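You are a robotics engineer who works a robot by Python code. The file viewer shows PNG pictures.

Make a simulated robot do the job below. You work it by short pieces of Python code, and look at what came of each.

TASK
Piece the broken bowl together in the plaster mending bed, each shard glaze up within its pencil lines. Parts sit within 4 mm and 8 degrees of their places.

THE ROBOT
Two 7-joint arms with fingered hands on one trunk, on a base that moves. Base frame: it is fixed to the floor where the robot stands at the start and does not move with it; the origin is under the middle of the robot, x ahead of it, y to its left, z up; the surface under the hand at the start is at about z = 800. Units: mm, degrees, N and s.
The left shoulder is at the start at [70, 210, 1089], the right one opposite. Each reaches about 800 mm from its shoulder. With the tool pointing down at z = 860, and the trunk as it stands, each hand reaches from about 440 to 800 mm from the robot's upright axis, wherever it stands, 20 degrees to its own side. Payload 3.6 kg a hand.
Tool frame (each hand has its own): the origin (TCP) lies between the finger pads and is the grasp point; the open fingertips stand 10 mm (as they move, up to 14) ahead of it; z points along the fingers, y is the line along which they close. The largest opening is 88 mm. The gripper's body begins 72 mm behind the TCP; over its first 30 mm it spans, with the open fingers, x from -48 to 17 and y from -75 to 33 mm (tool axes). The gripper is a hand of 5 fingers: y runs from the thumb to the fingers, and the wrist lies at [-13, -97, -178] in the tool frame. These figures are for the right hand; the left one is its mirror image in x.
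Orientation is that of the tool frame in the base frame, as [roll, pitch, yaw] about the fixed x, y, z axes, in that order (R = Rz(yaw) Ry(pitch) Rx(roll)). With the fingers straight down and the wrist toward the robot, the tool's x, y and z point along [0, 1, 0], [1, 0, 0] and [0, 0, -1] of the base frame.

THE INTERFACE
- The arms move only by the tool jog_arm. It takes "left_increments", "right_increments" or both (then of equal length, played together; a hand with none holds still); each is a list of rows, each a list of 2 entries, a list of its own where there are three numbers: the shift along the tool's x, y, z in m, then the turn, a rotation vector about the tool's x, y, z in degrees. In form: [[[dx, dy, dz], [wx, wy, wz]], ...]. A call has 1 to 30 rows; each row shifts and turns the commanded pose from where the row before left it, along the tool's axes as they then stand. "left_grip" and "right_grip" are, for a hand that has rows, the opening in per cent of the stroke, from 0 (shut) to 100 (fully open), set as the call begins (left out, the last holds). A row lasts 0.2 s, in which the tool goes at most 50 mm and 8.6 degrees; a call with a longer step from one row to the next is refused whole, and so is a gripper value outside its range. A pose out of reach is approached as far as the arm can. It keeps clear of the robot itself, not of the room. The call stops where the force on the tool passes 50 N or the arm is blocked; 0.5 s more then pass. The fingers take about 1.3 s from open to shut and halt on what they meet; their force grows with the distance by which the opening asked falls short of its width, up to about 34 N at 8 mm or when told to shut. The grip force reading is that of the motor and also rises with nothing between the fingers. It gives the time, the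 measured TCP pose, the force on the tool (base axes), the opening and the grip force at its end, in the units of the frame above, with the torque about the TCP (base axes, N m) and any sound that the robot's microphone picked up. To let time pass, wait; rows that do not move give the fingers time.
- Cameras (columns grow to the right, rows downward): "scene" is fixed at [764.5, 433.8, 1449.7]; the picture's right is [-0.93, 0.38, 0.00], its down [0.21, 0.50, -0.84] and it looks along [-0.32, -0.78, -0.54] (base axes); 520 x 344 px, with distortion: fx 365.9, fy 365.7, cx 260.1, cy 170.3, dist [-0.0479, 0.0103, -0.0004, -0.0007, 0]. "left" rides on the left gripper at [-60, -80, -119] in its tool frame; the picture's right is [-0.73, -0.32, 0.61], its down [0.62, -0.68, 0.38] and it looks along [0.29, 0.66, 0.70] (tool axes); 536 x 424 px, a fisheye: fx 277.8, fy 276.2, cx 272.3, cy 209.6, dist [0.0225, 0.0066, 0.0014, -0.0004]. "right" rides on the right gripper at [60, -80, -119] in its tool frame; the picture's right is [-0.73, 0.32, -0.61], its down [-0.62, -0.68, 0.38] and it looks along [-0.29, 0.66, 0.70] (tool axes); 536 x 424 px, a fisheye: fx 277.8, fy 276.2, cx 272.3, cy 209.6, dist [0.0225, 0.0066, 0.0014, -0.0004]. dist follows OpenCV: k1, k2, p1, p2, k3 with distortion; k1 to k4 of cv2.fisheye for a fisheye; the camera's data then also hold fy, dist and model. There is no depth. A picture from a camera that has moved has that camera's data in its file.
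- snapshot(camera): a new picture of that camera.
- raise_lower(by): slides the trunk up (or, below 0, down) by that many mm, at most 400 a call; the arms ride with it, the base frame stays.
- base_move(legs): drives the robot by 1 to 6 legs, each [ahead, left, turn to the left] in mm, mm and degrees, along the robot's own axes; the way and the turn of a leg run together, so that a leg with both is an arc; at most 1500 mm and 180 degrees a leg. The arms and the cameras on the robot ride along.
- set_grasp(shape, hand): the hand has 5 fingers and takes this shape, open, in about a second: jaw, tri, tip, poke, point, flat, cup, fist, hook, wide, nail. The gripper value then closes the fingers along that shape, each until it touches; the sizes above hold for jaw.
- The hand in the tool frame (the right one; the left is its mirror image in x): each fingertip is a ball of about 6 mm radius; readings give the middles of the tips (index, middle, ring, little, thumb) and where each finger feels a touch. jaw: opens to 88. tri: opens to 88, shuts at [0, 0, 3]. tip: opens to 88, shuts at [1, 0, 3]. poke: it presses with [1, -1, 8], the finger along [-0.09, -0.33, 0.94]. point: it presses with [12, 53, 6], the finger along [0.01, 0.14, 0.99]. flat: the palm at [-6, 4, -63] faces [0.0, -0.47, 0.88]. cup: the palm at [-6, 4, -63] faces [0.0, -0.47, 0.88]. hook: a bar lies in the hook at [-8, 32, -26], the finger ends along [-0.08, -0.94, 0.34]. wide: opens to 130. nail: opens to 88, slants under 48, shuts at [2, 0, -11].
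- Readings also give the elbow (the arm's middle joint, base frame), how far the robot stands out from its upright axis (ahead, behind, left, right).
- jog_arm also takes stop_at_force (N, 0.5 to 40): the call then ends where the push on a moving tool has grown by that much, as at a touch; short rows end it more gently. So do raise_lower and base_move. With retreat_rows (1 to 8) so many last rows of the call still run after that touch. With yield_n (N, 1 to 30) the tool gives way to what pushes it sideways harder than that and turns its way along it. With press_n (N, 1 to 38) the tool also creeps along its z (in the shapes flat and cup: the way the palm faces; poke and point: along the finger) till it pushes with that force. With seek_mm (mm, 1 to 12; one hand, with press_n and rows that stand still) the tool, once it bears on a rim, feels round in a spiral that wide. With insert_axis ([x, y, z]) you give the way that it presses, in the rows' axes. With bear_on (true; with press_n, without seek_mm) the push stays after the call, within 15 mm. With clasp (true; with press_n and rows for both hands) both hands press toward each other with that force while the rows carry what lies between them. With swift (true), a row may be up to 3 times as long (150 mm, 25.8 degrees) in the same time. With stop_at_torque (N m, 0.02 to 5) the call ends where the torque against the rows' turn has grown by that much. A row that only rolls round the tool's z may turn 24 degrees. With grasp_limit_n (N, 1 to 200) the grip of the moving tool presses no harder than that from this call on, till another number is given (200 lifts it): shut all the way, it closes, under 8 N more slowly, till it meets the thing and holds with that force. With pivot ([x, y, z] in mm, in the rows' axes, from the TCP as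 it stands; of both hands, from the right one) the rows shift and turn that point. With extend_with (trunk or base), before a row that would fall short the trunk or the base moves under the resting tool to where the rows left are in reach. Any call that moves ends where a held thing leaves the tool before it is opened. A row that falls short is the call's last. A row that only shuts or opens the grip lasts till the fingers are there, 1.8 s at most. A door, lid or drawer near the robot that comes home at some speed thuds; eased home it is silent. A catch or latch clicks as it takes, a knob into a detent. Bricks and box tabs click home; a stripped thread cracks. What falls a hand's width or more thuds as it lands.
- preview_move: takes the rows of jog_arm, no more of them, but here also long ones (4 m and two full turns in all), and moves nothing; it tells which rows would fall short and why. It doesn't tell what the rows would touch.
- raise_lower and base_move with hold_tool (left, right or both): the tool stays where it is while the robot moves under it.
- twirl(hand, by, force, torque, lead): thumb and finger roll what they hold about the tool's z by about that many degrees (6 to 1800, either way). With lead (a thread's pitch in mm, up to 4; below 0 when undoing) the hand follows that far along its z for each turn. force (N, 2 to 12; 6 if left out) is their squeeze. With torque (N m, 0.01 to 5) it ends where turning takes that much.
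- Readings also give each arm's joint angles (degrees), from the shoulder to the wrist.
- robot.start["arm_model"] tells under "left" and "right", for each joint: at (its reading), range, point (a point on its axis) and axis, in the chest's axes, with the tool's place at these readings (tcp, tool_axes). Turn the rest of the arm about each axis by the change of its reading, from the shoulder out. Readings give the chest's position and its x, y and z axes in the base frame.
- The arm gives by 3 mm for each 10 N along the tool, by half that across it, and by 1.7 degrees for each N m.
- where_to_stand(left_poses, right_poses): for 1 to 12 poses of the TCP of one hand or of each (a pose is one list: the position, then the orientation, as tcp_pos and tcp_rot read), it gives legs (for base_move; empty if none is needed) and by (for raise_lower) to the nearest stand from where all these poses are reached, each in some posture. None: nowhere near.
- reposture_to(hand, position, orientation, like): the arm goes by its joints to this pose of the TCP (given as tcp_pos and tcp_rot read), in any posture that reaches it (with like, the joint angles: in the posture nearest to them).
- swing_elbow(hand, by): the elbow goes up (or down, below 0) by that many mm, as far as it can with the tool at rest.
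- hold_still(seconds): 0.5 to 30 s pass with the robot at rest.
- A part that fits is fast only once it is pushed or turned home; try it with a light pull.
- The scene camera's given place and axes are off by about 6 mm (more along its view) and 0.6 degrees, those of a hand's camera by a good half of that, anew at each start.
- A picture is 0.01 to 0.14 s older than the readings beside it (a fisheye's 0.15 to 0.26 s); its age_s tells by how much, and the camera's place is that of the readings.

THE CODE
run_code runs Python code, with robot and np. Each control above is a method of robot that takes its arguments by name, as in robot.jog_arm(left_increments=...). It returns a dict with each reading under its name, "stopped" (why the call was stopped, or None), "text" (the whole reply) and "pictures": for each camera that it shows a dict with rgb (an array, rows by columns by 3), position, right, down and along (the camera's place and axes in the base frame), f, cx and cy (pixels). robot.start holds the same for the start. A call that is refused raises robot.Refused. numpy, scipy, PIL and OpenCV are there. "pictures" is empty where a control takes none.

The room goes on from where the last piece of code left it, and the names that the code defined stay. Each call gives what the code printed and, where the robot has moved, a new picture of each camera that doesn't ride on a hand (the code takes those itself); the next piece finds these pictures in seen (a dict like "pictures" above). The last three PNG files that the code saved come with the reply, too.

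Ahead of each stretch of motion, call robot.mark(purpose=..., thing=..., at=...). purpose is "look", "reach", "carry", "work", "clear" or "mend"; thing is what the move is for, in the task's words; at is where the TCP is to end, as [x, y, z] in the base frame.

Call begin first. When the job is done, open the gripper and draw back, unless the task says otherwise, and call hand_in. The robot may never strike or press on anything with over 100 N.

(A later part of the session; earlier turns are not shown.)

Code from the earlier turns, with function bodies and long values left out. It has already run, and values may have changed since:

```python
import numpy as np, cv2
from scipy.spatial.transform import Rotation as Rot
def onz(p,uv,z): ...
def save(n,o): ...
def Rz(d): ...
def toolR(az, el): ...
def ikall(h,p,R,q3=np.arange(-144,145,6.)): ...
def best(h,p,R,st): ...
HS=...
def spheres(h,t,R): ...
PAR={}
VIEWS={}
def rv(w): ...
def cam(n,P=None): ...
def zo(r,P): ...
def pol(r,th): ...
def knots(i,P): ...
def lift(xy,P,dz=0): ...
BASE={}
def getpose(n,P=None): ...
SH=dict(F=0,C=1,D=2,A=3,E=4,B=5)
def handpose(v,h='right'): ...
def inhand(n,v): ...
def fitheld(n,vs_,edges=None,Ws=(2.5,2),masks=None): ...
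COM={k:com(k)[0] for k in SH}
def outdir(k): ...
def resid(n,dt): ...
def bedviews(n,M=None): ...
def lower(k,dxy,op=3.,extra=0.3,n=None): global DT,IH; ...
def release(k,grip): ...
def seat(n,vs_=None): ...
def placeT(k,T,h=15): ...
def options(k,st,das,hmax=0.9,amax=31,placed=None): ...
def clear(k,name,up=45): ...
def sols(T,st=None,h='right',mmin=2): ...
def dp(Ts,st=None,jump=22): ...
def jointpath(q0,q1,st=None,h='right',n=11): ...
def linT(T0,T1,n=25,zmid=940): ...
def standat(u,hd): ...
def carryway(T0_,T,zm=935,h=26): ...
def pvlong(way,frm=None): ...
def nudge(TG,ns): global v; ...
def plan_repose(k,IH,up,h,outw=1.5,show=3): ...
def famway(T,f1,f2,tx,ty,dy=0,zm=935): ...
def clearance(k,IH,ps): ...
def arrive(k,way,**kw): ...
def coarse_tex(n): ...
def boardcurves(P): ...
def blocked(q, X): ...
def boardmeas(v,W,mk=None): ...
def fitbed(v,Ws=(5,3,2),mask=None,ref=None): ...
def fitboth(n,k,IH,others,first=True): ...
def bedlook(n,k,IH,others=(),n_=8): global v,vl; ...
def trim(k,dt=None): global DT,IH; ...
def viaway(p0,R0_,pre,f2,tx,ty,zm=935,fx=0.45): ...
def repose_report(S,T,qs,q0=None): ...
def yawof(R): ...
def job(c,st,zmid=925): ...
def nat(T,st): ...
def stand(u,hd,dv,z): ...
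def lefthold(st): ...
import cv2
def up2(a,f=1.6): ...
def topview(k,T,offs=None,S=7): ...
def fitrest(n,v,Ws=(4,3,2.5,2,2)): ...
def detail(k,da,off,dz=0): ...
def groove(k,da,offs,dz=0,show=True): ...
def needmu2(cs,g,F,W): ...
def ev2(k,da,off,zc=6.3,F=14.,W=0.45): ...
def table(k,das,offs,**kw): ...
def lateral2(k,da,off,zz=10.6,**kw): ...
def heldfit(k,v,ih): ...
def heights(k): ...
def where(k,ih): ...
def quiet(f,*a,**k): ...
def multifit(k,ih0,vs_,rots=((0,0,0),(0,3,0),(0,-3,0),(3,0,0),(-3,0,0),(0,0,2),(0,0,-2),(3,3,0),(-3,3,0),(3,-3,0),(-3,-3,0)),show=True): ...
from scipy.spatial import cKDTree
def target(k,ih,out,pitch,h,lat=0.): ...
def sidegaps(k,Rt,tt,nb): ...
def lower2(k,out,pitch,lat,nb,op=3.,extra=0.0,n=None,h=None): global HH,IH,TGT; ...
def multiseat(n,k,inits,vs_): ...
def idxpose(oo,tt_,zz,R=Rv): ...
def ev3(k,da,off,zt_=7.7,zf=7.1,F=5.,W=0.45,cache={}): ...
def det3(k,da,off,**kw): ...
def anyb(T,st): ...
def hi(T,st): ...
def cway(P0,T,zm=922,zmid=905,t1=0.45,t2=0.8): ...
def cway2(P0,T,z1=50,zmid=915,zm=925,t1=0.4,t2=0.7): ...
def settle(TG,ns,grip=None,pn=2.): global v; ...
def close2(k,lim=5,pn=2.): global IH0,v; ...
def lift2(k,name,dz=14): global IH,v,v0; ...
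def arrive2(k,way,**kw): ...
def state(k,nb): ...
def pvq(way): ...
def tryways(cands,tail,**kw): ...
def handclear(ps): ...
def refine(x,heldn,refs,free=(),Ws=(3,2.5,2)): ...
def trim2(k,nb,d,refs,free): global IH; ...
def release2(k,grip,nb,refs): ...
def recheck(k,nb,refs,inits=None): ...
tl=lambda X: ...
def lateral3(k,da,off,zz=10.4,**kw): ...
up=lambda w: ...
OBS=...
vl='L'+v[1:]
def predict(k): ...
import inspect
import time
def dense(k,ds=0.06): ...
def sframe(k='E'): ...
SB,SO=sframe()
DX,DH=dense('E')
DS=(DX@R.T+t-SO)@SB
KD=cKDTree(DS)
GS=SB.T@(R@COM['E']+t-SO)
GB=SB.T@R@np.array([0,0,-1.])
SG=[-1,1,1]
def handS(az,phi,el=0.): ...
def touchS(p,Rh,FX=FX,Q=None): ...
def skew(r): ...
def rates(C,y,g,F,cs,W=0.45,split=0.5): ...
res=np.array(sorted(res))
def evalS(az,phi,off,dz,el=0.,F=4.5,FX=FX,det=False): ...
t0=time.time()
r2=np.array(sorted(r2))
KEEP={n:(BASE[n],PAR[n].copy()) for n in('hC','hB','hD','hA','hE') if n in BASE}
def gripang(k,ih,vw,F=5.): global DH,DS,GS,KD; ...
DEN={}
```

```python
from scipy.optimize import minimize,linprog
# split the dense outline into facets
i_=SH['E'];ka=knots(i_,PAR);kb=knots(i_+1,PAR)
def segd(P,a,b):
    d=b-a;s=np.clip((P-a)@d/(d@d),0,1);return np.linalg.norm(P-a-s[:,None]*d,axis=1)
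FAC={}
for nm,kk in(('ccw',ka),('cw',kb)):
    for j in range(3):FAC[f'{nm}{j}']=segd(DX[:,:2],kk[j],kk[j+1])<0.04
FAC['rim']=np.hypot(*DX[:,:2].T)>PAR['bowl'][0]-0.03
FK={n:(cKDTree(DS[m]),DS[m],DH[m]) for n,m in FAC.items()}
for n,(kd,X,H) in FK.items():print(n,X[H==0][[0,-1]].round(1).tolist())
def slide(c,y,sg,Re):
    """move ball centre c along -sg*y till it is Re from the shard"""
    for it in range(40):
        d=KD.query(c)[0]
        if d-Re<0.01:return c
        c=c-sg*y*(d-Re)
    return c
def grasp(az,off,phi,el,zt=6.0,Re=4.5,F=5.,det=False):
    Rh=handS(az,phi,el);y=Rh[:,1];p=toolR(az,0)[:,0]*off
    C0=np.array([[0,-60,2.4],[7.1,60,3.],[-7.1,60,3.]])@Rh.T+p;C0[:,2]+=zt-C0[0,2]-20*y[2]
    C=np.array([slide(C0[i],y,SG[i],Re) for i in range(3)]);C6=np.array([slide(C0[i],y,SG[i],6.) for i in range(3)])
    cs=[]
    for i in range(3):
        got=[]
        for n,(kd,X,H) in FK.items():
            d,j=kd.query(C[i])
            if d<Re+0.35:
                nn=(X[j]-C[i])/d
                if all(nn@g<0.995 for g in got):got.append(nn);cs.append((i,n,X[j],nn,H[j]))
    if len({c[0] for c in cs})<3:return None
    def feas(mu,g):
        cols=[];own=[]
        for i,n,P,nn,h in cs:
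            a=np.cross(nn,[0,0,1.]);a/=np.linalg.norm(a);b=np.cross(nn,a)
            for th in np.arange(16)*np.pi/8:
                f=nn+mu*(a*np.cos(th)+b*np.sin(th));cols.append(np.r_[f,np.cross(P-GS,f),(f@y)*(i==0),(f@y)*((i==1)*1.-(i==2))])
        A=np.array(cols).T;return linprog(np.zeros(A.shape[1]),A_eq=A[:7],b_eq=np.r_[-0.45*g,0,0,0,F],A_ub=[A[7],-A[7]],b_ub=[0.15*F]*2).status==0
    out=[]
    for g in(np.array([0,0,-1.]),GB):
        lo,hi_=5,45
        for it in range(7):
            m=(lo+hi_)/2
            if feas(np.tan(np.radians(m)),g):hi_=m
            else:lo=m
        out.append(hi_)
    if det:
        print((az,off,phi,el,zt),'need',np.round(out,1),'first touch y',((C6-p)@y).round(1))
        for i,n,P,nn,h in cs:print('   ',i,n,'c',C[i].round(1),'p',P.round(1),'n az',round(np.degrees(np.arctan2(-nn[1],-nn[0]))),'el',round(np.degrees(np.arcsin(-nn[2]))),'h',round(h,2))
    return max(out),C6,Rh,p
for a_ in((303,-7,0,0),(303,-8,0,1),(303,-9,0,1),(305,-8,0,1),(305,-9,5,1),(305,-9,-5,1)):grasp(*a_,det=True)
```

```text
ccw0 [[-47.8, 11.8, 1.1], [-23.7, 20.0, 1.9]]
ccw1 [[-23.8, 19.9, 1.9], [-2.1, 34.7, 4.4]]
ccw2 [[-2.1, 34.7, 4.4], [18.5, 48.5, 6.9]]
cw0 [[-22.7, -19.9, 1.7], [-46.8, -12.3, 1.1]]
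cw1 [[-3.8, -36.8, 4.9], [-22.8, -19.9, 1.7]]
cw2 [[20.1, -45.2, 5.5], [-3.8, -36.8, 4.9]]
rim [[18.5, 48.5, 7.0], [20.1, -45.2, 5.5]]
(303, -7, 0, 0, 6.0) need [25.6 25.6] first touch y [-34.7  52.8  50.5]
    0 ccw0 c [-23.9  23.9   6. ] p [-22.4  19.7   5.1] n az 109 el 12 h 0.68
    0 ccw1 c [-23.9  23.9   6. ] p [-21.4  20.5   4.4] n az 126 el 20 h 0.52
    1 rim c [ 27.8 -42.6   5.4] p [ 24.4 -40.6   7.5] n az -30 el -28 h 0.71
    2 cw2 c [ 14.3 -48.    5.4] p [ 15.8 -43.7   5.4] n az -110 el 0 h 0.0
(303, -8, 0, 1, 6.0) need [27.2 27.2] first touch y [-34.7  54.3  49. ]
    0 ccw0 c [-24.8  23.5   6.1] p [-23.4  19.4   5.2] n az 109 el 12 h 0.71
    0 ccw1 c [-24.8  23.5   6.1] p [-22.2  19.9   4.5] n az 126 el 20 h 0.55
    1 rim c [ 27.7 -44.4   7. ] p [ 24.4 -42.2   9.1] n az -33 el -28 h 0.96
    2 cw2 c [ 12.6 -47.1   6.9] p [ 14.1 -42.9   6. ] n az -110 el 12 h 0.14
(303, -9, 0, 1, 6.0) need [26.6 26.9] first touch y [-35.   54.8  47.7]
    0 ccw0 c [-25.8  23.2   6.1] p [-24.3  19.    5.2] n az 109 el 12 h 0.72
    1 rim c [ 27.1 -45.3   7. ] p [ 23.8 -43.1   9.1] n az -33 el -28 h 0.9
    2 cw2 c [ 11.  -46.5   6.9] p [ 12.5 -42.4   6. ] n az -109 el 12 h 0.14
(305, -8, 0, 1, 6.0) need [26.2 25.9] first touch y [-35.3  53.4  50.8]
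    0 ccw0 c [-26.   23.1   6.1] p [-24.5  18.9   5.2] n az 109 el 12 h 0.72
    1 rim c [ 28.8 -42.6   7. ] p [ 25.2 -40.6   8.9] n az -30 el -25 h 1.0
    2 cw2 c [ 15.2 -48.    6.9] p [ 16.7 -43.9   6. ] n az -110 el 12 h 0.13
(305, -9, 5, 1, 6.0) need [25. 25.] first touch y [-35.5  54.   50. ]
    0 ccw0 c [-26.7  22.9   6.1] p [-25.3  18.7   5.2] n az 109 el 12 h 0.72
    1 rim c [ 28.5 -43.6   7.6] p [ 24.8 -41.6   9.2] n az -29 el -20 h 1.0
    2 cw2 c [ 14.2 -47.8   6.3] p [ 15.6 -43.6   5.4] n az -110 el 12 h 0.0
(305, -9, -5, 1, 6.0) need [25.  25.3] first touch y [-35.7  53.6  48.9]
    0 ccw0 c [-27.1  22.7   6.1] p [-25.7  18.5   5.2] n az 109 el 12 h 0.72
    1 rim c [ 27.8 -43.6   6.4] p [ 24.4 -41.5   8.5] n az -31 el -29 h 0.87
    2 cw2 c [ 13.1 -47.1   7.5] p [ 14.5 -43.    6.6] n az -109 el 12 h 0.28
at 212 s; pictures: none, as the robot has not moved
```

```python
from scipy.optimize import differential_evolution
def obj(x,F=5.5):
    e=grasp(*x,F=F)
    return 60 if e is None else e[0]
rng=np.random.default_rng(0);t0=time.time();OUT={}
for nm,lo,hi_ in(('ccw notch',(297,-12,-20,-1,5.7),(312,-2,25,3.5,6.5)),('cw notch',(50,0,-25,-1,5.7),(64,11,20,3.5,6.5))):
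    X=rng.uniform(lo,hi_,(260,5));Y=np.array([obj(x) for x in X])
    for it in range(3):
        o=np.argsort(Y)[:12];Xn=np.clip(X[o][rng.integers(0,12,90)]+rng.normal(size=(90,5))*(np.array(hi_)-lo)*0.07,lo,hi_);X=np.vstack([X,Xn]);Y=np.r_[Y,[obj(x) for x in Xn]]
    o=np.argsort(Y);OUT[nm]=(X[o],Y[o]);print(nm,time.time()-t0);print(np.c_[X[o],Y[o]][:12].round(1));grasp(*X[o[0]].round(1),F=5.5,det=True)
```

```text
ccw notch 51.94549775123596
[[309.   -4.2   9.5   3.2   6.3  17.5]
 [309.4  -4.6   9.1   3.2   6.3  17.5]
 [300.9  -8.   25.    1.2   6.5  17.8]
 [309.6  -4.4  11.1   3.1   6.4  18.1]
 [301.5  -8.4  25.    1.1   6.5  18.1]
 [308.7  -3.9  10.8   3.5   6.3  18.1]
 [309.9  -4.3  11.4   3.1   6.3  18.1]
 [308.6  -3.3  12.9   3.    6.3  18.1]
 [309.4  -3.8  11.6   3.    6.4  18.4]
 [309.1  -3.3  12.3   3.3   6.3  18.4]
 [302.   -8.9  25.    1.4   6.5  18.4]
 [300.8  -8.7  25.    0.9   6.4  18.4]]
(np.float64(309.0), np.float64(-4.2), np.float64(9.5), np.float64(3.2), np.float64(6.3)) need [17.5 17.5] first touch y [-34.8  47.3  56.1]
    0 ccw0 c [-24.1  23.7   6.7] p [-22.6  19.5   5.7] n az 109 el 12 h 0.83
    0 ccw1 c [-24.1  23.7   6.7] p [-21.5  20.2   5.1] n az 126 el 20 h 0.67
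    1 ccw1 c [-12.2  20.4   7.8] p [-14.7  24.1   7.3] n az -56 el 6 h 1.0
    2 cw2 c [ 25.8 -48.8   9.8] p [ 23.1 -45.3  10.2] n az -53 el -6 h 1.0
cw notch 116.5790331363678
[[63.   8.5 20.   1.1  6.1 17.8]
 [62.1  8.8 19.   1.   6.1 17.8]
 [62.6  9.6 16.2  1.   6.  17.8]
 [61.9  9.2 17.5  0.8  6.1 17.8]
 [60.2 11.  17.2  0.8  6.2 17.8]
 [62.4  8.8 20.   1.   6.1 18.1]
 [61.6  8.2 20.   0.7  6.2 18.1]
 [59.8 11.  17.5  1.   6.3 18.1]
 [61.7  8.6 18.8  0.7  6.2 18.1]
 [62.9  9.9 17.2  1.1  6.  18.1]
 [61.5 11.  17.3  1.   6.3 18.1]
 [62.5  8.4 20.   1.3  6.1 18.1]]
(np.float64(63.0), np.float64(8.5), np.float64(20.0), np.float64(1.1), np.float64(6.1)) need [18.1 17.8] first touch y [-33.3  42.9  56.8]
    0 cw0 c [-22.7 -24.    6.3] p [-21.3 -19.6   5.4] n az -108 el 10 h 0.8
    0 cw1 c [-22.7 -24.    6.3] p [-19.8 -21.1   4.5] n az -135 el 23 h 0.55
    1 ccw2 c [ 3.4 42.3  9.5] p [ 5.9 38.9  8. ] n az 126 el 20 h 0.58
    2 ccw2 c [22.3 50.1  4.9] p [18.7 48.5  7.2] n az 24 el -29 h 0.04
    2 rim c [22.3 50.1  4.9] p [19.1 47.7  6.9] n az 36 el -26 h 0.04
at 212 s; pictures: none, as the robot has not moved
```

```python
def contacts(az,off,phi,el,zt=6.0,Re=4.5):
    Rh=handS(az,phi,el);y=Rh[:,1];p=toolR(az,0)[:,0]*off
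    C0=np.array([[0,-60,2.4],[7.1,60,3.],[-7.1,60,3.]])@Rh.T+p;dzz=zt-C0[0,2]-25*y[2];C0[:,2]+=dzz;p=p+[0,0,dzz]
    C=np.array([slide(C0[i],y,SG[i],Re) for i in range(3)]);cs=[]
    for i in range(3):
        got=[]
        for n,(kd,X,H) in FK.items():
            d,j=kd.query(C[i],distance_upper_bound=6)
            if d<Re+0.35:
                nn=(X[j]-C[i])/d
                if all(nn@g<0.995 for g in got):got.append(nn);cs.append((i,n,X[j],nn,H[j]))
    return cs,C,C0,Rh,p
def need(cs,y,F=5.5,g=np.array([0,0,-1.]),split=0.15):
    def feas(mu):
        cols=[]
        for i,n,P,nn,h in cs:
            a=np.cross(nn,[0,0,1.]);a/=np.linalg.norm(a);b=np.cross(nn,a);th=np.arange(16)[:,None]*np.pi/8;f=nn+mu*(a*np.cos(th)+b*np.sin(th))
            cols.append(np.c_[f,np.cross(P-GS,f),(f@y)*(i==0),(f@y)*((i==1)*1.-(i==2))])
        A=np.vstack(cols).T;return linprog(np.zeros(A.shape[1]),A_eq=A[:7],b_eq=np.r_[-0.45*g,0,0,0,F],A_ub=[A[7],-A[7]],b_ub=[split*F]*2).status==0
    lo,hi_=12,36
    for it in range(6):
        m=(lo+hi_)/2
        if feas(np.tan(np.radians(m))):hi_=m
        else:lo=m
    return hi_
def show(x,Re=4.5):
    cs,C,C0,Rh,p=contacts(*x,Re=Re);y=Rh[:,1];print(np.round(x,1),'Re',Re,'need',need(cs,y),need(cs,y,g=GB),'y',((C-p)@y).round(1))
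    for i,n,P,nn,h in cs:print('   ',i,n,'c',C[i].round(1),'p',P.round(1),'n az',round(np.degrees(np.arctan2(-nn[1],-nn[0]))),'el',round(np.degrees(np.arcsin(-nn[2]))),'h',round(h,2))
def obj2(x,want):
    cs,C,C0,Rh,p=contacts(*x);y=Rh[:,1]
    if any(not any(c[0]==i and c[1].startswith(w) for c in cs) for i,w in enumerate(want)) or C[:,2].min()<5.7:return 60
    if abs((C[1]-C[2])@y)>9 or any(c[4]>0.97 and c[3][2]<0.1 for c in cs) or any(c[0]==0 and c[4]>0.8 for c in cs):return 55
    return need(cs,y)
t0=time.time()
for nm,want,lo,hi_ in(('ccw notch',('ccw','rim','cw2'),(297,-12,-20,-1,5.7),(312,-2,30,3.5,6.5)),('cw notch',('cw','ccw2','rim'),(50,0,-30,-1,5.7),(64,11,20,3.5,6.5))):
    X=rng.uniform(lo,hi_,(700,5));Y=np.array([obj2(x,want) for x in X])
    for it in range(4):
        o=np.argsort(Y)[:15];Xn=np.clip(X[o][rng.integers(0,15,120)]+rng.normal(size=(120,5))*(np.array(hi_)-lo)*0.07,lo,hi_);X=np.vstack([X,Xn]);Y=np.r_[Y,[obj2(x,want) for x in Xn]]
    o=np.argsort(Y);OUT[nm]=(X[o],Y[o]);print(nm,time.time()-t0);print(np.c_[X[o],Y[o]][:12].round(1));show(X[o[0]])
```

```text
ccw notch 14.823366641998291
[[301.8  -8.1   4.5   2.1   6.1  19.9]
 [300.8  -7.7   6.1   1.9   6.1  20.2]
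 [301.3  -7.1  -5.9   2.9   6.   20.2]
 [301.4  -7.8   3.2   1.9   6.1  20.2]
 [301.5  -7.8   3.    2.    6.   20.2]
 [301.7  -8.1   6.    1.8   6.2  20.2]
 [302.9  -7.2   4.    1.7   6.2  20.2]
 [301.3  -7.6   2.4   1.8   6.1  20.2]
 [302.2  -8.3   2.2   2.    6.1  20.2]
 [301.7  -7.3   3.    2.2   6.1  20.2]
 [302.3  -7.8  -2.7   2.4   6.1  20.6]
 [302.6  -7.6   0.9   1.9   6.   20.6]]
[301.8  -8.1   4.5   2.1   6.1] Re 4.5 need 19.875 19.875 y [-33.   53.6  45.2]
    0 ccw0 c [-24.   23.8   6.2] p [-22.6  19.6   5.2] n az 109 el 12 h 0.71
    0 ccw1 c [-24.   23.8   6.2] p [-21.5  20.4   4.5] n az 126 el 21 h 0.55
    1 cw2 c [ 27.7 -46.    9.3] p [ 23.1 -45.3  10.2] n az -10 el -12 h 1.0
    1 rim c [ 27.7 -46.    9.3] p [ 23.7 -44.    9.9] n az -27 el -7 h 1.0
    2 cw2 c [ 11.2 -46.4   7.9] p [ 12.7 -42.2   7. ] n az -110 el 11 h 0.36
cw notch 30.769922971725464
[[ 59.3   7.1   9.6   3.4   5.8  20.6]
 [ 58.6   7.5   9.8   3.5   5.9  20.6]
 [ 59.4   8.1 -14.8   1.8   6.   20.6]
 [ 59.2   7.9 -15.1   1.7   5.8  20.6]
 [ 58.5   8.8 -14.2   1.8   5.9  21. ]
 [ 58.6   7.1   8.9   3.5   5.9  21. ]
 [ 57.8   7.   -6.9   2.    5.7  21. ]
 [ 57.2   7.5 -10.2   1.6   5.8  21. ]
 [ 57.4   6.8 -11.    1.6   5.8  21. ]
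 [ 59.    7.    7.4   3.5   5.8  21. ]
 [ 58.9   7.1  11.7   3.5   6.   21. ]
 [ 58.2   7.5   7.5   3.5   5.9  21. ]]
[59.3  7.1  9.6  3.4  5.8] Re 4.5 need 20.625 20.625 y [-32.5  46.   54.1]
    0 cw0 c [-23.  -23.9   6. ] p [-21.6 -19.6   5.1] n az -108 el 10 h 0.74
    0 cw1 c [-23.  -23.9   6. ] p [-20.1 -21.    4.2] n az -135 el 23 h 0.49
    1 ccw2 c [11.  47.  11.2] p [13.4 43.6  9.6] n az 126 el 21 h 0.74
    2 rim c [27.2 46.9  9.3] p [23.4 44.7 10.5] n az 30 el -16 h 1.0
at 212 s; pictures: none, as the robot has not moved
```

```python
for nm,p in VIEWS.items():
    rd=p.get('read')
    if not rd or p.get('cam')!='right' or rd.get('right_shape')!='tri':continue
    a=handpose(nm);ft=np.array(rd['right_fingertips'])[[0,1,4]];h=(ft@a[1].T+a[0])[:,2]-PAR['zt'][0]
    if h.min()<14:
        tc=rd.get('right_touch') or [None]*5
        print(nm,rd['right_gripper_width'],'F',rd['right_finger_force'],'Fz',(rd.get('right_mean force') or rd['right_contact_force'])[2],ft.tolist(),'h',h.round(1),[None if tc[i] is None else (np.array(tc[i])-rd['right_fingertips'][i]).round(1).tolist() for i in(0,1,4)])
```

```text
R10 58.8 F 0.0 Fz 0.0 [[7.3, 35.1, 4.5], [-7.8, 35.0, 3.2], [0.1, -36.5, 3.1]] h [ 9.1 10.3 10.4] [None, None, None]
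R11 43.0 F 5.2 Fz 0.11 [[7.2, 26.9, 2.9], [-8.1, 26.9, 3.1], [-0.4, -28.3, 1.7]] h [10.6 10.4 11.5] [[-0.3, -4.2, -0.2], [0.9, -4.1, -0.7], [0.1, 2.6, 0.1]]
R17 78.6 F 0.0 Fz -0.28 [[7.6, 48.2, 2.8], [-7.9, 49.9, 3.5], [-0.6, -50.2, 0.9]] h [ 8.6  7.8 11.5] [None, None, None]
R18 79.3 F 0.0 Fz 3.75 [[7.6, 48.2, 2.8], [-8.3, 48.5, 3.2], [-0.6, -50.2, 0.9]] h [ 7.6  7.2 10.1] [None, [-0.3, 3.9, 6.2], None]
R19 75.6 F 3.6 Fz 3.38 [[6.8, 44.5, 3.9], [-6.2, 42.2, 3.1], [-0.6, -44.5, 3.5]] h [6.6 7.5 7.6] [None, [-2.0, 0.1, 6.0], None]
R20 73.4 F 5.7 Fz 2.24 [[7.2, 41.8, 4.2], [-7.0, 40.8, 3.2], [-0.2, -42.4, 2.8]] h [6.9 7.9 7.8] [[-0.4, -5.3, -0.6], [0.0, -4.0, 2.4], [-2.1, 3.8, 2.3]]
R24 86.4 F 0.1 Fz 0.8 [[8.2, 48.5, 1.7], [-8.1, 50.3, 3.8], [-0.5, -49.4, 0.6]] h [8.7 6.5 8.9] [None, [-2.6, 2.8, 6.7], None]
R25 73.1 F 5.0 Fz 0.97 [[7.0, 40.7, 3.0], [-7.7, 44.0, 3.0], [-0.1, -42.5, 3.2]] h [7.4 7.3 6.5] [[-1.0, -3.3, -0.9], [0.4, -3.8, -0.4], [0.5, 3.2, -0.8]]
R31 85.6 F 0.0 Fz -0.1 [[7.3, 49.5, 2.1], [-7.1, 50.0, 2.9], [0.6, -50.0, 1.1]] h [10.4  9.5 10.9] [None, None, None]
R32 85.9 F 0.0 Fz 0.5 [[7.3, 49.5, 2.1], [-7.1, 50.0, 2.9], [0.6, -50.0, 1.1]] h [9.  8.2 9.6] [None, [-4.3, 3.2, 6.9], None]
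R33 70.7 F 5.0 Fz 0.78 [[8.3, 41.8, 2.5], [-8.5, 37.0, 3.5], [-0.6, -43.6, 3.0]] h [8.2 7.2 7.5] [[0.3, -3.7, 0.5], [1.1, -2.8, 1.9], [3.0, 3.9, -0.8]]
R40 81.4 F 0.0 Fz 0.4 [[7.4, 49.4, 2.3], [-6.6, 50.2, 2.8], [-0.6, -49.9, 1.0]] h [8.5 8.  9.5] [None, None, None]
R41 81.4 F 0.0 Fz 0.6 [[7.4, 49.4, 2.3], [-6.6, 50.2, 2.8], [-0.6, -49.9, 1.0]] h [8.2 7.7 9.2] [None, None, None]
R42 53.2 F 0.1 Fz -0.03 [[6.8, 30.2, 2.8], [-6.0, 29.6, 2.6], [-0.1, -36.1, 3.7]] h [7.9 8.  6.8] [None, None, [3.7, 4.2, 1.2]]
R43 53.2 F 0.1 Fz -0.03 [[6.8, 30.2, 2.8], [-6.0, 29.6, 2.6], [-0.1, -36.1, 3.7]] h [8.1 8.2 7. ] [None, None, [3.7, 4.2, 1.2]]
R44 50.1 F 0.1 Fz 0.07 [[7.3, 32.1, 2.9], [-6.7, 23.3, 4.4], [-0.1, -36.1, 3.7]] h [8.2 6.6 7.2] [None, [-1.1, -3.1, 2.4], None]
R45 75.6 F 0.1 Fz 0.18 [[7.1, 43.0, 4.1], [-6.8, 43.9, 3.0], [-0.2, -44.1, 2.9]] h [6.3 7.4 7.2] [None, None, None]
R46 66.1 F 0.0 Fz 0.7 [[6.4, 37.8, 3.6], [-7.3, 36.8, 2.7], [0.2, -38.0, 2.1]] h [8. 9. 9.] [None, None, None]
R47 43.9 F 0.0 Fz 0.3 [[6.9, 28.4, 2.0], [-6.5, 28.3, 3.1], [0.1, -28.7, 1.9]] h [8.4 7.3 8.1] [None, None, [2.9, -3.1, 8.1]]
R48 27.4 F 4.9 Fz 2.1 [[8.7, 19.0, 4.1], [-6.8, 15.7, 3.0], [0.4, -24.8, 2.4]] h [7.2 8.4 8.6] [[0.4, -4.6, 0.2], [0.4, -5.1, 1.7], [1.1, 4.0, 2.7]]
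R59 80.9 F 0.1 Fz 0.2 [[6.5, 43.7, 3.7], [-6.7, 46.5, 2.9], [0.0, -47.1, 2.0]] h [ 9.1  9.9 10.3] [None, None, None]
R60 70.4 F 0.0 Fz 2.27 [[6.3, 43.0, 2.8], [-8.6, 43.0, 3.0], [0.3, -42.9, 1.5]] h [7.  6.9 7.8] [None, [-0.7, 1.0, 6.4], None]
R61 57.8 F 5.0 Fz 1.88 [[7.6, 35.3, 2.6], [-6.3, 38.1, 2.4], [0.4, -36.4, 2.2]] h [5.8 6.  5.8] [[-0.4, -4.3, 0.9], [-2.5, -1.5, 3.6], [0.0, 4.7, 1.8]]
R69 75.4 F 0.1 Fz -0.5 [[7.1, 43.4, 2.6], [-7.2, 42.6, 3.2], [-0.6, -45.2, 3.3]] h [9.8 9.2 8.9] [None, None, None]
R70 75.5 F 0.0 Fz 4.14 [[7.1, 43.4, 2.6], [-6.8, 43.5, 3.7], [-0.6, -45.2, 3.3]] h [7.7 6.6 6.4] [None, [-2.4, 1.9, 6.0], None]
R71 61.8 F 4.6 Fz 2.24 [[7.4, 38.1, 3.6], [-6.5, 30.9, 3.1], [-0.2, -39.3, 2.6]] h [6.5 7.  7. ] [None, [-2.6, -1.0, 4.7], [0.8, 5.8, 0.9]]
R72 59.2 F 5.1 Fz 2.74 [[7.9, 34.9, 2.6], [-6.5, 30.9, 3.1], [-0.4, -38.5, 3.4]] h [7.4 7.  6.2] [[1.3, -5.2, 0.9], [-1.4, -2.8, 3.0], [1.7, 4.4, 0.7]]
R84 82.6 F 0.0 Fz 0.5 [[6.8, 48.8, 3.0], [-7.7, 50.3, 2.8], [0.1, -50.2, 0.6]] h [ 9.6  9.8 11.4] [None, None, None]
R85 82.5 F 0.0 Fz 1.76 [[6.8, 48.8, 3.0], [-7.7, 50.3, 2.8], [0.1, -50.2, 0.6]] h [6.9 7.1 9. ] [None, [-0.5, 1.8, 6.0], None]
R86 75.6 F 0.0 Fz 2.16 [[7.3, 44.6, 4.0], [-8.0, 35.0, 2.7], [-0.2, -46.0, 3.2]] h [5.4 6.7 6.1] [None, [-2.4, 0.0, 7.9], None]
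at 212 s; pictures: none, as the robot has not moved
```

```python
from PIL import Image
print([n for n in VIEWS][-14:])
def big(p,s=1.7):return cv2.resize(np.clip(p['rgb'],0,255).astype(np.uint8),None,fx=s,fy=s,interpolation=cv2.INTER_CUBIC)
save('a.png',np.hstack([big(VIEWS['R86']),big(VIEWS['R83'])]))
save('b.png',np.hstack([big(VIEWS[vl]),big(VIEWS['R1'] if 'R1' in VIEWS else VIEWS['R5'])]))
save('c.png',big(robot.start['pictures']['scene'],2.5))
print(robot.start['arm_model'])
```

```text
['R78', 'L78', 'R79', 'L79', 'R80', 'L80', 'R81', 'L81', 'R82', 'L82', 'R83', 'R84', 'R85', 'R86']
{'left': {'at': [131.48, 10.69, -100.62, 83.47, 95.5, -80.81, 72.0], 'range': [[-66.0, 170.0], [-23.0, 147.0], [-147.0, 147.0], [2.0, 144.0], [-164.0, 164.0], [-81.0, 81.0], [-172.0, 172.0]], 'point': [[67.9, 144.1, 0.0], [67.9, 212.0, -0.1], [135.5, 229.2, 60.0], [300.8, 241.1, 199.5], [353.0, 162.3, 223.9], [420.4, -23.6, 235.6], [453.7, -23.6, 191.8]], 'axis': [[0.0, -1.0, 0.0016], [-0.6639, 0.0012, 0.7478], [-0.7349, -0.1865, -0.6521], [0.6269, 0.1798, -0.758], [-0.3406, 0.9384, -0.0591], [-0.7575, -0.3111, -0.5739], [-0.6041, 0.001, 0.7969]], 'slides': [False, False, False, False, False, False, False], 'tcp': [517.8, -36.4, 58.1], 'tool_axes': [[-0.0011, 1.0, -0.0021], [1.0, 0.0012, 0.0029], [0.0029, -0.0021, -1.0]]}, 'right': {'at': [34.61, 115.88, -6.12, 110.8, 111.95, -73.5, 16.72], 'range': [[-66.0, 170.0], [-23.0, 147.0], [-147.0, 147.0], [2.0, 144.0], [-164.0, 164.0], [-81.0, 81.0], [-172.0, 172.0]], 'point': [[67.9, -140.6, 0.5], [67.9, -208.6, 0.6], [45.0, -291.3, 33.8], [17.0, -485.7, 125.3], [103.4, -484.9, 170.7], [282.3, -430.1, 235.6], [315.5, -430.2, 191.8]], 'axis': [[0.0, -1.0, 0.0016], [-0.8219, -0.0009, -0.5696], [-0.2486, -0.8991, 0.3602], [-0.422, 0.4353, 0.7953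], [0.9033, 0.2766, 0.328], [0.2293, -0.9574, 0.1757], [0.6042, -0.0015, -0.7969]], 'slides': [False, False, False, False, False, False, False], 'tcp': [379.7, -417.9, 58.1], 'tool_axes': [[-0.0001, 1.0, -0.002], [1.0, 0.0001, 0.0029], [0.0029, -0.002, -1.0]]}}
at 212 s; pictures: a.png, b.png, c.png
```

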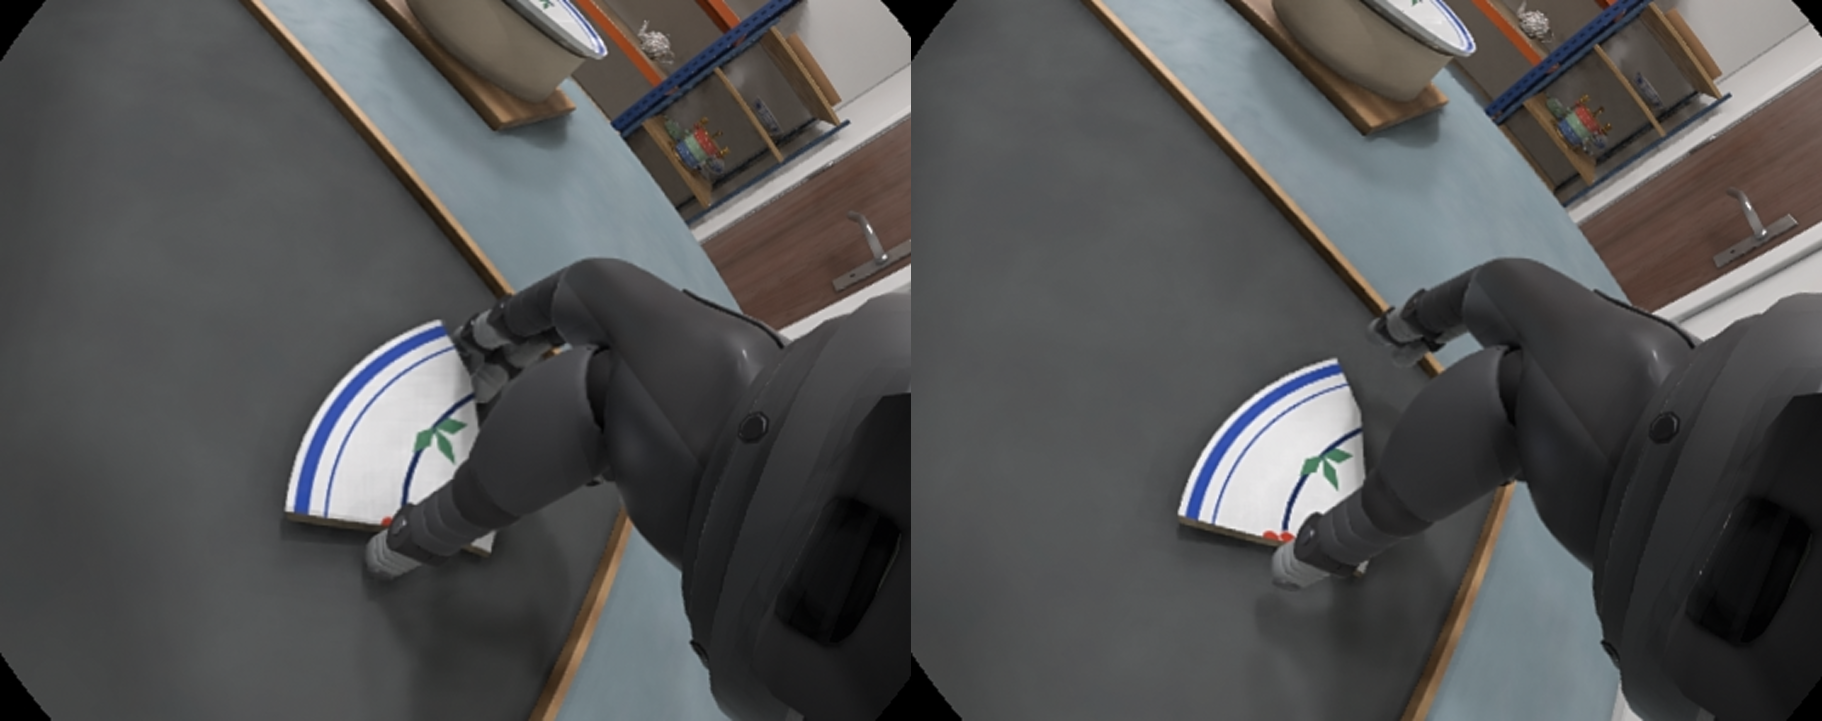

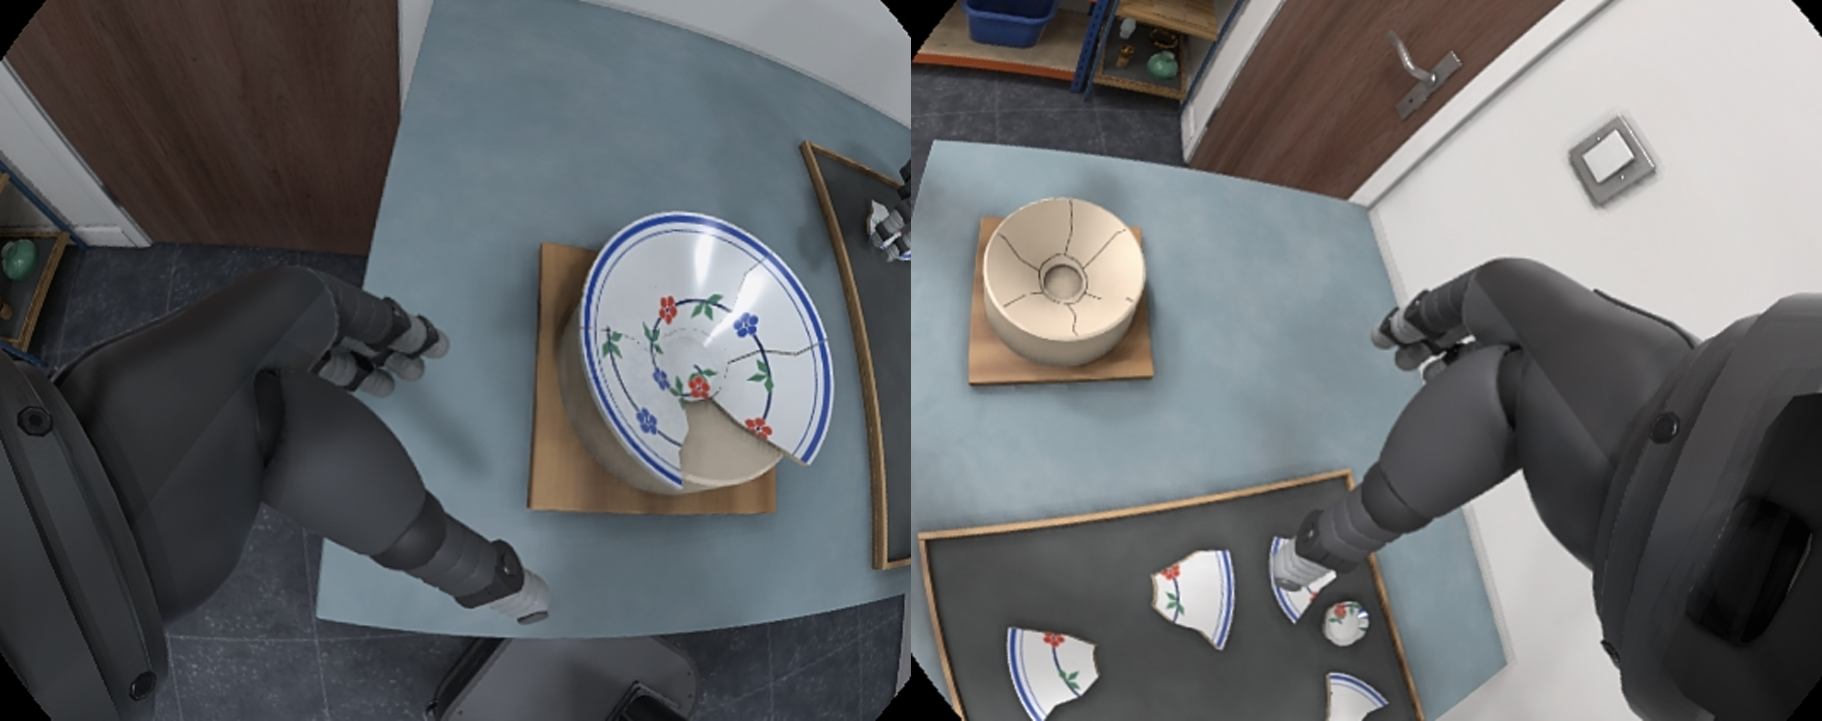

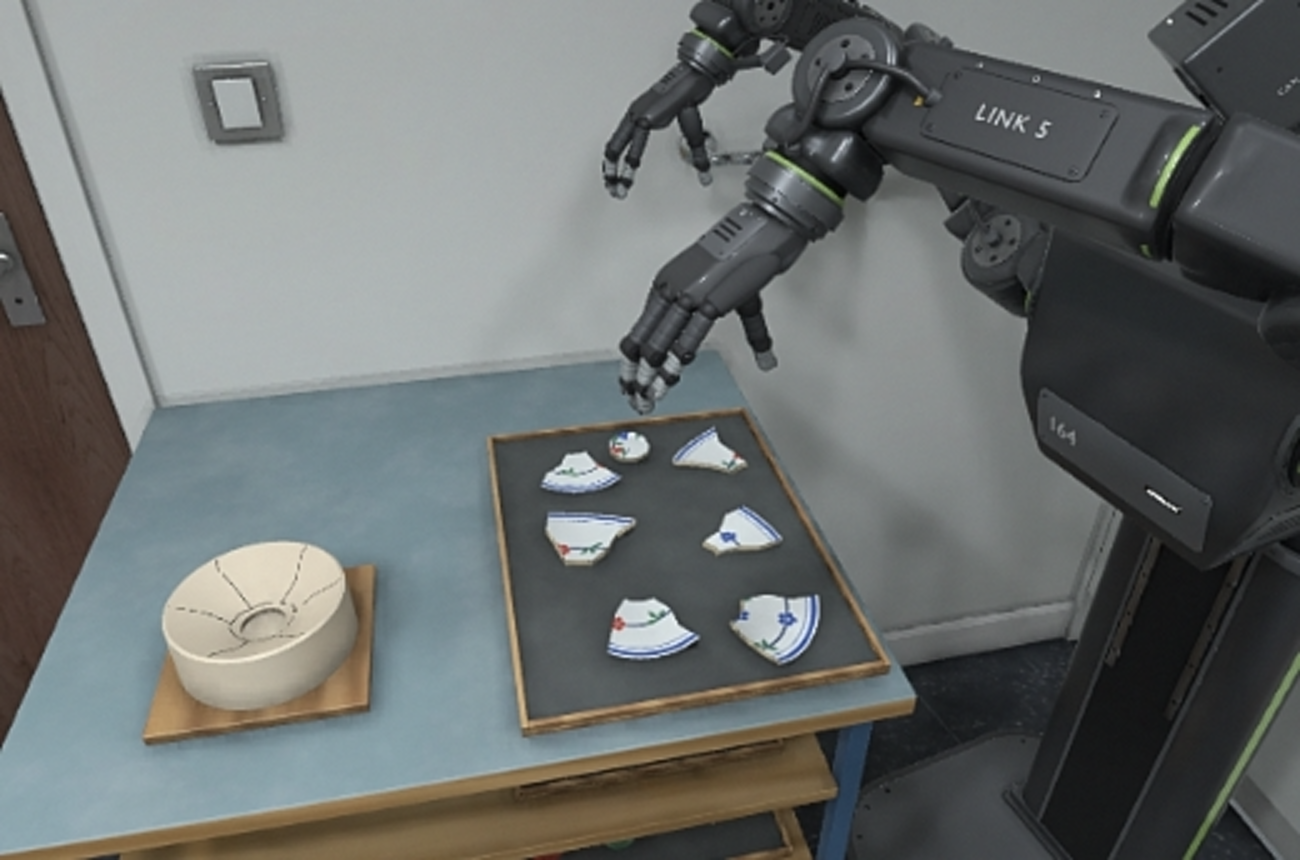

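```python
ps=dict(robot.start['pictures']['scene']);print({k:ps[k] for k in ps if k!='rgb'})
for k_ in('position','right','down','along'):ps[k_]=np.array(ps[k_],float)
ps.setdefault('model','pinhole')
print('tray',onz(ps,np.array([(487,437),(748,408),(890,664),(524,727)])/2.5,814).round())
print('table',onz(ps,np.array([(157,407),(718,351),(915,698),(0,843),(0,748)])/2.5,800).round())
q=cam(vl);print('left cam tray',onz(q,np.array([(803,143),(876,566),(910,560)])/1.7,814).round(),'table',onz(q,np.array([(318,617),(640,636),(900,594)])/1.7,800).round())
print({k:np.round(x,1).tolist() for k,x in PAR.items() if not k.startswith('v_') and k not in BASE})
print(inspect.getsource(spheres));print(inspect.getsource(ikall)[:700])
print('E',SO,np.degrees(np.arctan2(SB[1,0],SB[0,0])))
```

```text
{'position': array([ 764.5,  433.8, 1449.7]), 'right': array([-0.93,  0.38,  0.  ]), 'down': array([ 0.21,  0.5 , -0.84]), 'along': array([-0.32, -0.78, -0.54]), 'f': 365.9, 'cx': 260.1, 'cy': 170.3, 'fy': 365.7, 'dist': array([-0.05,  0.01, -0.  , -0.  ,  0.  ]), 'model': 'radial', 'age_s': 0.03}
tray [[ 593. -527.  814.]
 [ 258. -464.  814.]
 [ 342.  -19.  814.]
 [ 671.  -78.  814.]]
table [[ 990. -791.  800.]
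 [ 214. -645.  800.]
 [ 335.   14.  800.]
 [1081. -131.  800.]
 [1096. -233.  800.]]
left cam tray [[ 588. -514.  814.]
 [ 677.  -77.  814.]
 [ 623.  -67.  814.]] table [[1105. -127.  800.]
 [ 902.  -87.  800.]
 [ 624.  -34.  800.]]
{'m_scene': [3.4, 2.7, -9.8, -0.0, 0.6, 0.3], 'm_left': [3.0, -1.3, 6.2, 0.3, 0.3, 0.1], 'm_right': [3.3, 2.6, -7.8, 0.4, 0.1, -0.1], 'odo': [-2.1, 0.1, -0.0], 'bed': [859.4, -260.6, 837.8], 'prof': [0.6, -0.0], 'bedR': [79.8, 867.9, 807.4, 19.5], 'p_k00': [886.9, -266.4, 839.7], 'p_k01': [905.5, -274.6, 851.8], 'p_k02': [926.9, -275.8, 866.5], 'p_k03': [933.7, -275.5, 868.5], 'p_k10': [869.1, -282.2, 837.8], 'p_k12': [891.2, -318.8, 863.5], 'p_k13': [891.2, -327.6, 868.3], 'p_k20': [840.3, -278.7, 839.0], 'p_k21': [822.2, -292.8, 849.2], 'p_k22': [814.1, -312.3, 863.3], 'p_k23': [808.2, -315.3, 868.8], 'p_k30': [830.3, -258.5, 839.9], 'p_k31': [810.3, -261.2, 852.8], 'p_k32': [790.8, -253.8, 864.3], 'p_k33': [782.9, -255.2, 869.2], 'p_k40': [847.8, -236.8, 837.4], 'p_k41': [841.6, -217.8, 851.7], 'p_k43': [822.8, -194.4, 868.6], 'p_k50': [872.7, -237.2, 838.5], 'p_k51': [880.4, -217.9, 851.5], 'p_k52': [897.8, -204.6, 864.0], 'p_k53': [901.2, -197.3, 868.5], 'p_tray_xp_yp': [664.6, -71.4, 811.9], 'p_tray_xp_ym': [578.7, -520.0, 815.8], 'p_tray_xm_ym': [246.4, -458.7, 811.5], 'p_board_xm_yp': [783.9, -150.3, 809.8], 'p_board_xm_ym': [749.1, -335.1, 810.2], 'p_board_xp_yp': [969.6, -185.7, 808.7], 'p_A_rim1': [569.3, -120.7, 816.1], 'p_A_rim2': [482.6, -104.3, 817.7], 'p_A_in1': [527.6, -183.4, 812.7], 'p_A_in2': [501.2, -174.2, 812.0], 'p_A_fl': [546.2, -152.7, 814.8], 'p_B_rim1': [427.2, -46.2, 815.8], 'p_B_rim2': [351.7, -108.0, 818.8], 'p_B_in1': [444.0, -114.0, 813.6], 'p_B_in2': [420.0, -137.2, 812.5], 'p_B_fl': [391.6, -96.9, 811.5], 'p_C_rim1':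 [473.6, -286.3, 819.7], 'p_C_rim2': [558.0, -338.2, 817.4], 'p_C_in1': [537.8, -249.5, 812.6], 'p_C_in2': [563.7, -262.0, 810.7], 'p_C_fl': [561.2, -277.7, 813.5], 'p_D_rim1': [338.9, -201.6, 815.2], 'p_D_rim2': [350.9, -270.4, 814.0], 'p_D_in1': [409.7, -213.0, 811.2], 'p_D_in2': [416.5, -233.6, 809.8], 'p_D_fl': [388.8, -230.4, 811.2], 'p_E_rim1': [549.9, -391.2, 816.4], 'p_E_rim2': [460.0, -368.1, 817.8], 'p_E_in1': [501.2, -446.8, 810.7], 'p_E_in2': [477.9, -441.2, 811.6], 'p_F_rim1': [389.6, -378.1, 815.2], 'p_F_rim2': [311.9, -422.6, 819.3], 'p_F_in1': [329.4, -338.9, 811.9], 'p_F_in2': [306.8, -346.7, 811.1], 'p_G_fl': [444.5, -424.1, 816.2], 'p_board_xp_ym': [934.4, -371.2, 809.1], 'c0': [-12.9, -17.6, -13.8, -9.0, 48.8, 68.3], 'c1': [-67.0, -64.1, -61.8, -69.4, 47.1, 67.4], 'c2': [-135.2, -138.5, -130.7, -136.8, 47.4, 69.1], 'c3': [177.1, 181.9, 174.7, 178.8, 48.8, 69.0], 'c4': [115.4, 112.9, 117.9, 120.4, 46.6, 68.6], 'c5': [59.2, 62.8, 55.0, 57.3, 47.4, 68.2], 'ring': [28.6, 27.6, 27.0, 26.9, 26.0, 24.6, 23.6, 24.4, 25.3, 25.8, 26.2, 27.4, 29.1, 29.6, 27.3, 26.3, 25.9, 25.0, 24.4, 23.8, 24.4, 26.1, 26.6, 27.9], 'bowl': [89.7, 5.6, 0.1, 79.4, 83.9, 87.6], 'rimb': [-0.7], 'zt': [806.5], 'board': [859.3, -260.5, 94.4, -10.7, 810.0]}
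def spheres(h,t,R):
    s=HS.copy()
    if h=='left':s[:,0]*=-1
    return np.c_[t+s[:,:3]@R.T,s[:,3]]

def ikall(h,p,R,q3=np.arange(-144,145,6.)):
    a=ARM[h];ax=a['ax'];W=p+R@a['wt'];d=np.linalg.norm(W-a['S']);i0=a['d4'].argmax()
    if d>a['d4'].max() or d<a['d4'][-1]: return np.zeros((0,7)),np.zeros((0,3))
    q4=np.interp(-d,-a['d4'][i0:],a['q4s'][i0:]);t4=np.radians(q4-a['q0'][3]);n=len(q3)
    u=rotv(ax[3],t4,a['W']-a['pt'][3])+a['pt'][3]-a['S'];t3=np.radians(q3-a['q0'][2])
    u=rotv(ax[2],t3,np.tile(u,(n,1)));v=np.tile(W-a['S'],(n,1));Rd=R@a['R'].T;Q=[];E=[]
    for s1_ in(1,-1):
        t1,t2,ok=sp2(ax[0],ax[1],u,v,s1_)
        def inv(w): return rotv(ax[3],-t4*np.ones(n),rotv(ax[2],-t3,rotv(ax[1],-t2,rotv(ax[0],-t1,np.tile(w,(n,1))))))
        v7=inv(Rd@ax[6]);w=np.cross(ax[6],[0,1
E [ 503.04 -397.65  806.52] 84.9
at 212 s; pictures: none, as the robot has not moved
```

```python
print(HS,OBS,PAR['prof'],zo(np.array([18,20,50,75.5,79.8,89.7]),PAR))
```

```text
[[   0.   50.    0.   12.]
 [ -20.   50.   -5.   22.]
 [ -15.   45.  -45.   28.]
 [   0.  -50.    0.   10.]
 [   0.  -50.  -35.   14.]
 [ -12.  -10.  -75.   38.]
 [ -13.  -45. -105.   42.]
 [ -13.  -70. -140.   48.]
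 [ -13.  -97. -178.   60.]
 [  60.  -85. -125.   28.]] (array([1020.6, -208.2,  949.6]), array([[ 0.73,  0.21, -0.65],
       [ 0.43, -0.88,  0.21],
       [-0.53, -0.44, -0.73]])) [ 0.62 -0.  ] [-4.33 -3.09 15.42 31.1  33.74 39.81]
at 212 s; pictures: none, as the robot has not moved
```

```python
AL=np.arctan(PAR['prof'][0]);APX=np.array([0,0,zo(np.array([0.]),PAR)[0]]);print(np.degrees(AL),APX,zo(np.array([30.,89.7]),PAR)-APX[2],np.array([30,89.7])*np.tan(AL))
def locf(th):
    c,s=np.cos(np.radians(th)),np.sin(np.radians(th));g=np.array([c*np.cos(AL),s*np.cos(AL),np.sin(AL)]);t=np.array([-s,c,0]);return np.stack([g,t,np.cross(g,t)],1)
RE,TE=getpose('tE');up_=RE.T@[0,0,1.];TH0=np.degrees(np.arctan2(-up_[1],-up_[0]));g0=RE@locf(TH0)[:,0];AZ0=np.degrees(np.arctan2(g0[1],g0[0]));AP0=RE@APX+TE;print(TH0,AZ0,AP0,g0)
def rolled(thc):
    R=Rz(AZ0+(thc-TH0)*np.cos(AL))@locf(thc).T;return R,np.r_[AP0[:2],PAR['zt'][0]]-R@APX
def onE(th,r,d):
    "point d above the underside, along the normal"
    return lift(pol(np.array([r]),[th]),PAR)[0]+locf(th)[:,2]*d
def pinchT(S,th,r,psi,de,up=True):
    g,t,n=locf(th).T;z=-np.cos(np.radians(psi))*g-np.sin(np.radians(psi))*t;d=np.radians(de);z2=z*np.cos(d)-n*np.sin(d);y=-(n*np.cos(d)+z*np.sin(d))*(1 if up else -1)
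    R=S[0]@np.stack([np.cross(y,z2),y,z2],1);return S[0]@onE(th,r,2.4)+S[1]-3*R[:,2],R
HOME=(np.eye(3),PAR['bed'])
def pokes(P,h,azs=range(0,360,30),tilts=(0,20,35)):
    o=[]
    for az in azs:
        for tl_ in tilts:
            R=toolR(az,0)@rv(np.array([-tl_,0,0.]));o.append((az,tl_,(P-R@[1 if h=='right' else -1,-1,8],R)))
    return o
for h,ho,thp,thc,sg in(('right','left',111,62,1),('left','right',66.5,116,-1)):
    S=rolled(thc);Pp=S[0]@onE(thc,80,4.8)+S[1];print(h,'pinches; press at',Pp.round())
    for psi in(0,25):
        T1=pinchT(S,thp,82,sg*psi,20);T2=pinchT(HOME,thp,82,sg*psi,-4);print(' psi',psi,T1[0].round(),T1[1][:,2].round(2),T2[0].round(),T2[1][:,2].round(2))
        tab=[]
        for x in(560,620,680,740,790):
            for hd in(-55,-70,-85,-100,-115):
                for z in(1060,1120,1170):
                    st=(x,259.5-0.188*(x-793),hd,z);a=best(h,*T1,st)[0];b=best(h,*T2,st)[0]
                    if min(a,b)<3:continue
                    c=max((best(ho,*T,st)[0],az,tl_) for az,tl_,T in pokes(Pp,ho,range(180,361,30),(0,25)));tab.append((min(a,b,c[0]),x,hd,z,a,b,*c,best('left',*OBS,st)[0]))
        print(np.array(sorted(tab,reverse=True)[:8]).round())
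```

```text
31.70681828297423 [  0.     0.   -15.47] [18.56 55.28] [18.53 55.41]
87.14712806578271 84.42881267868442 [ 496.25 -472.13  806.03] [ 0.1  1.  -0. ]
right pinches; press at [ 539. -388.  811.]
 psi 0 [ 475. -377.  825.] [ 0.07 -0.89 -0.45] [ 829. -183.  876.] [ 0.32 -0.83 -0.46]
[[  24.  790. -100. 1060.   27.   24.   24.  210.   25.   23.]
 [  18.  740. -100. 1060.   25.   18.   33.  210.   25.   25.]
 [  17.  790. -100. 1120.   28.   21.   17.  240.   25.   22.]
 [  16.  740. -100. 1170.   29.   16.   24.  240.   25.   30.]
 [  15.  680.  -85. 1060.   20.   21.   15.  240.   25.   27.]
 [  15.  740. -100. 1120.   27.   15.   28.  240.   25.   29.]
 [  13.  620.  -85. 1060.   19.   13.   25.  240.   25.   22.]
 [  13.  620.  -85. 1120.   21.   13.   22.  240.   25.   22.]]
 psi 25 [ 474. -378.  825.] [ 0.4  -0.69 -0.6 ] [ 828. -183.  876.] [ 0.68 -0.6  -0.42]
[[  28.  740. -100. 1120.   31.   31.   28.  240.   25.   29.]
 [  27.  740. -100. 1060.   27.   32.   33.  210.   25.   25.]
 [  24.  620.  -85. 1060.   24.   29.   25.  240.   25.   22.]
 [  24.  740. -100. 1170.   33.   31.   24.  240.   25.   30.]
 [  24.  790. -100. 1060.   27.   30.   24.  210.   25.   23.]
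 [  23.  790. -115. 1060.   23.   25.   51.  210.   25.   17.]
 [  22.  620.  -85. 1120.   27.   28.   22.  240.   25.   22.]
 [  22.  680. -100. 1060.   27.   22.   41.  240.   25.   21.]]
left pinches; press at [ 466. -383.  811.]
 psi 0 [ 531. -381.  825.] [-0.2  -0.87 -0.46] [ 893. -184.  876.] [-0.35 -0.81 -0.46]
[[  22.  560. -100. 1170.   22.   23.   30.  270.   25.   21.]
 [  20.  560. -100. 1120.   21.   20.   36.  300.   25.   15.]
 [  18.  560. -100. 1060.   19.   18.   42.  300.   25.   16.]
 [  15.  620. -100. 1170.   19.   15.   41.  270.   25.   31.]
 [  12.  620. -100. 1120.   20.   12.   41.  300.   25.   28.]
 [  11.  560. -115. 1060.   15.   14.   11.  300.   25.   13.]
 [  10.  620. -115. 1170.   19.   10.   13.  270.   25.   29.]
 [  10.  560.  -85. 1060.   10.   27.   57.  300.   25.   13.]]
 psi 25 [ 532. -382.  826.] [-0.5  -0.63 -0.6 ] [ 894. -185.  876.] [-0.71 -0.57 -0.42]
[[  28.  560. -100. 1170.   28.   41.   30.  270.   25.   21.]
 [  27.  560. -100. 1120.   27.   38.   36.  300.   25.   15.]
 [  26.  620. -100. 1170.   26.   31.   41.  270.   25.   31.]
 [  26.  620. -100. 1120.   26.   27.   41.  300.   25.   28.]
 [  24.  560. -100. 1060.   24.   30.   42.  300.   25.   16.]
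 [  22.  620. -100. 1060.   22.   25.   48.  300.   25.   15.]
 [  21.  620. -115. 1060.   21.   21.   21.  270.   25.   13.]
 [  18.  680. -100. 1120.   18.   19.   43.  270.   25.   35.]]
at 212 s; pictures: none, as the robot has not moved
```

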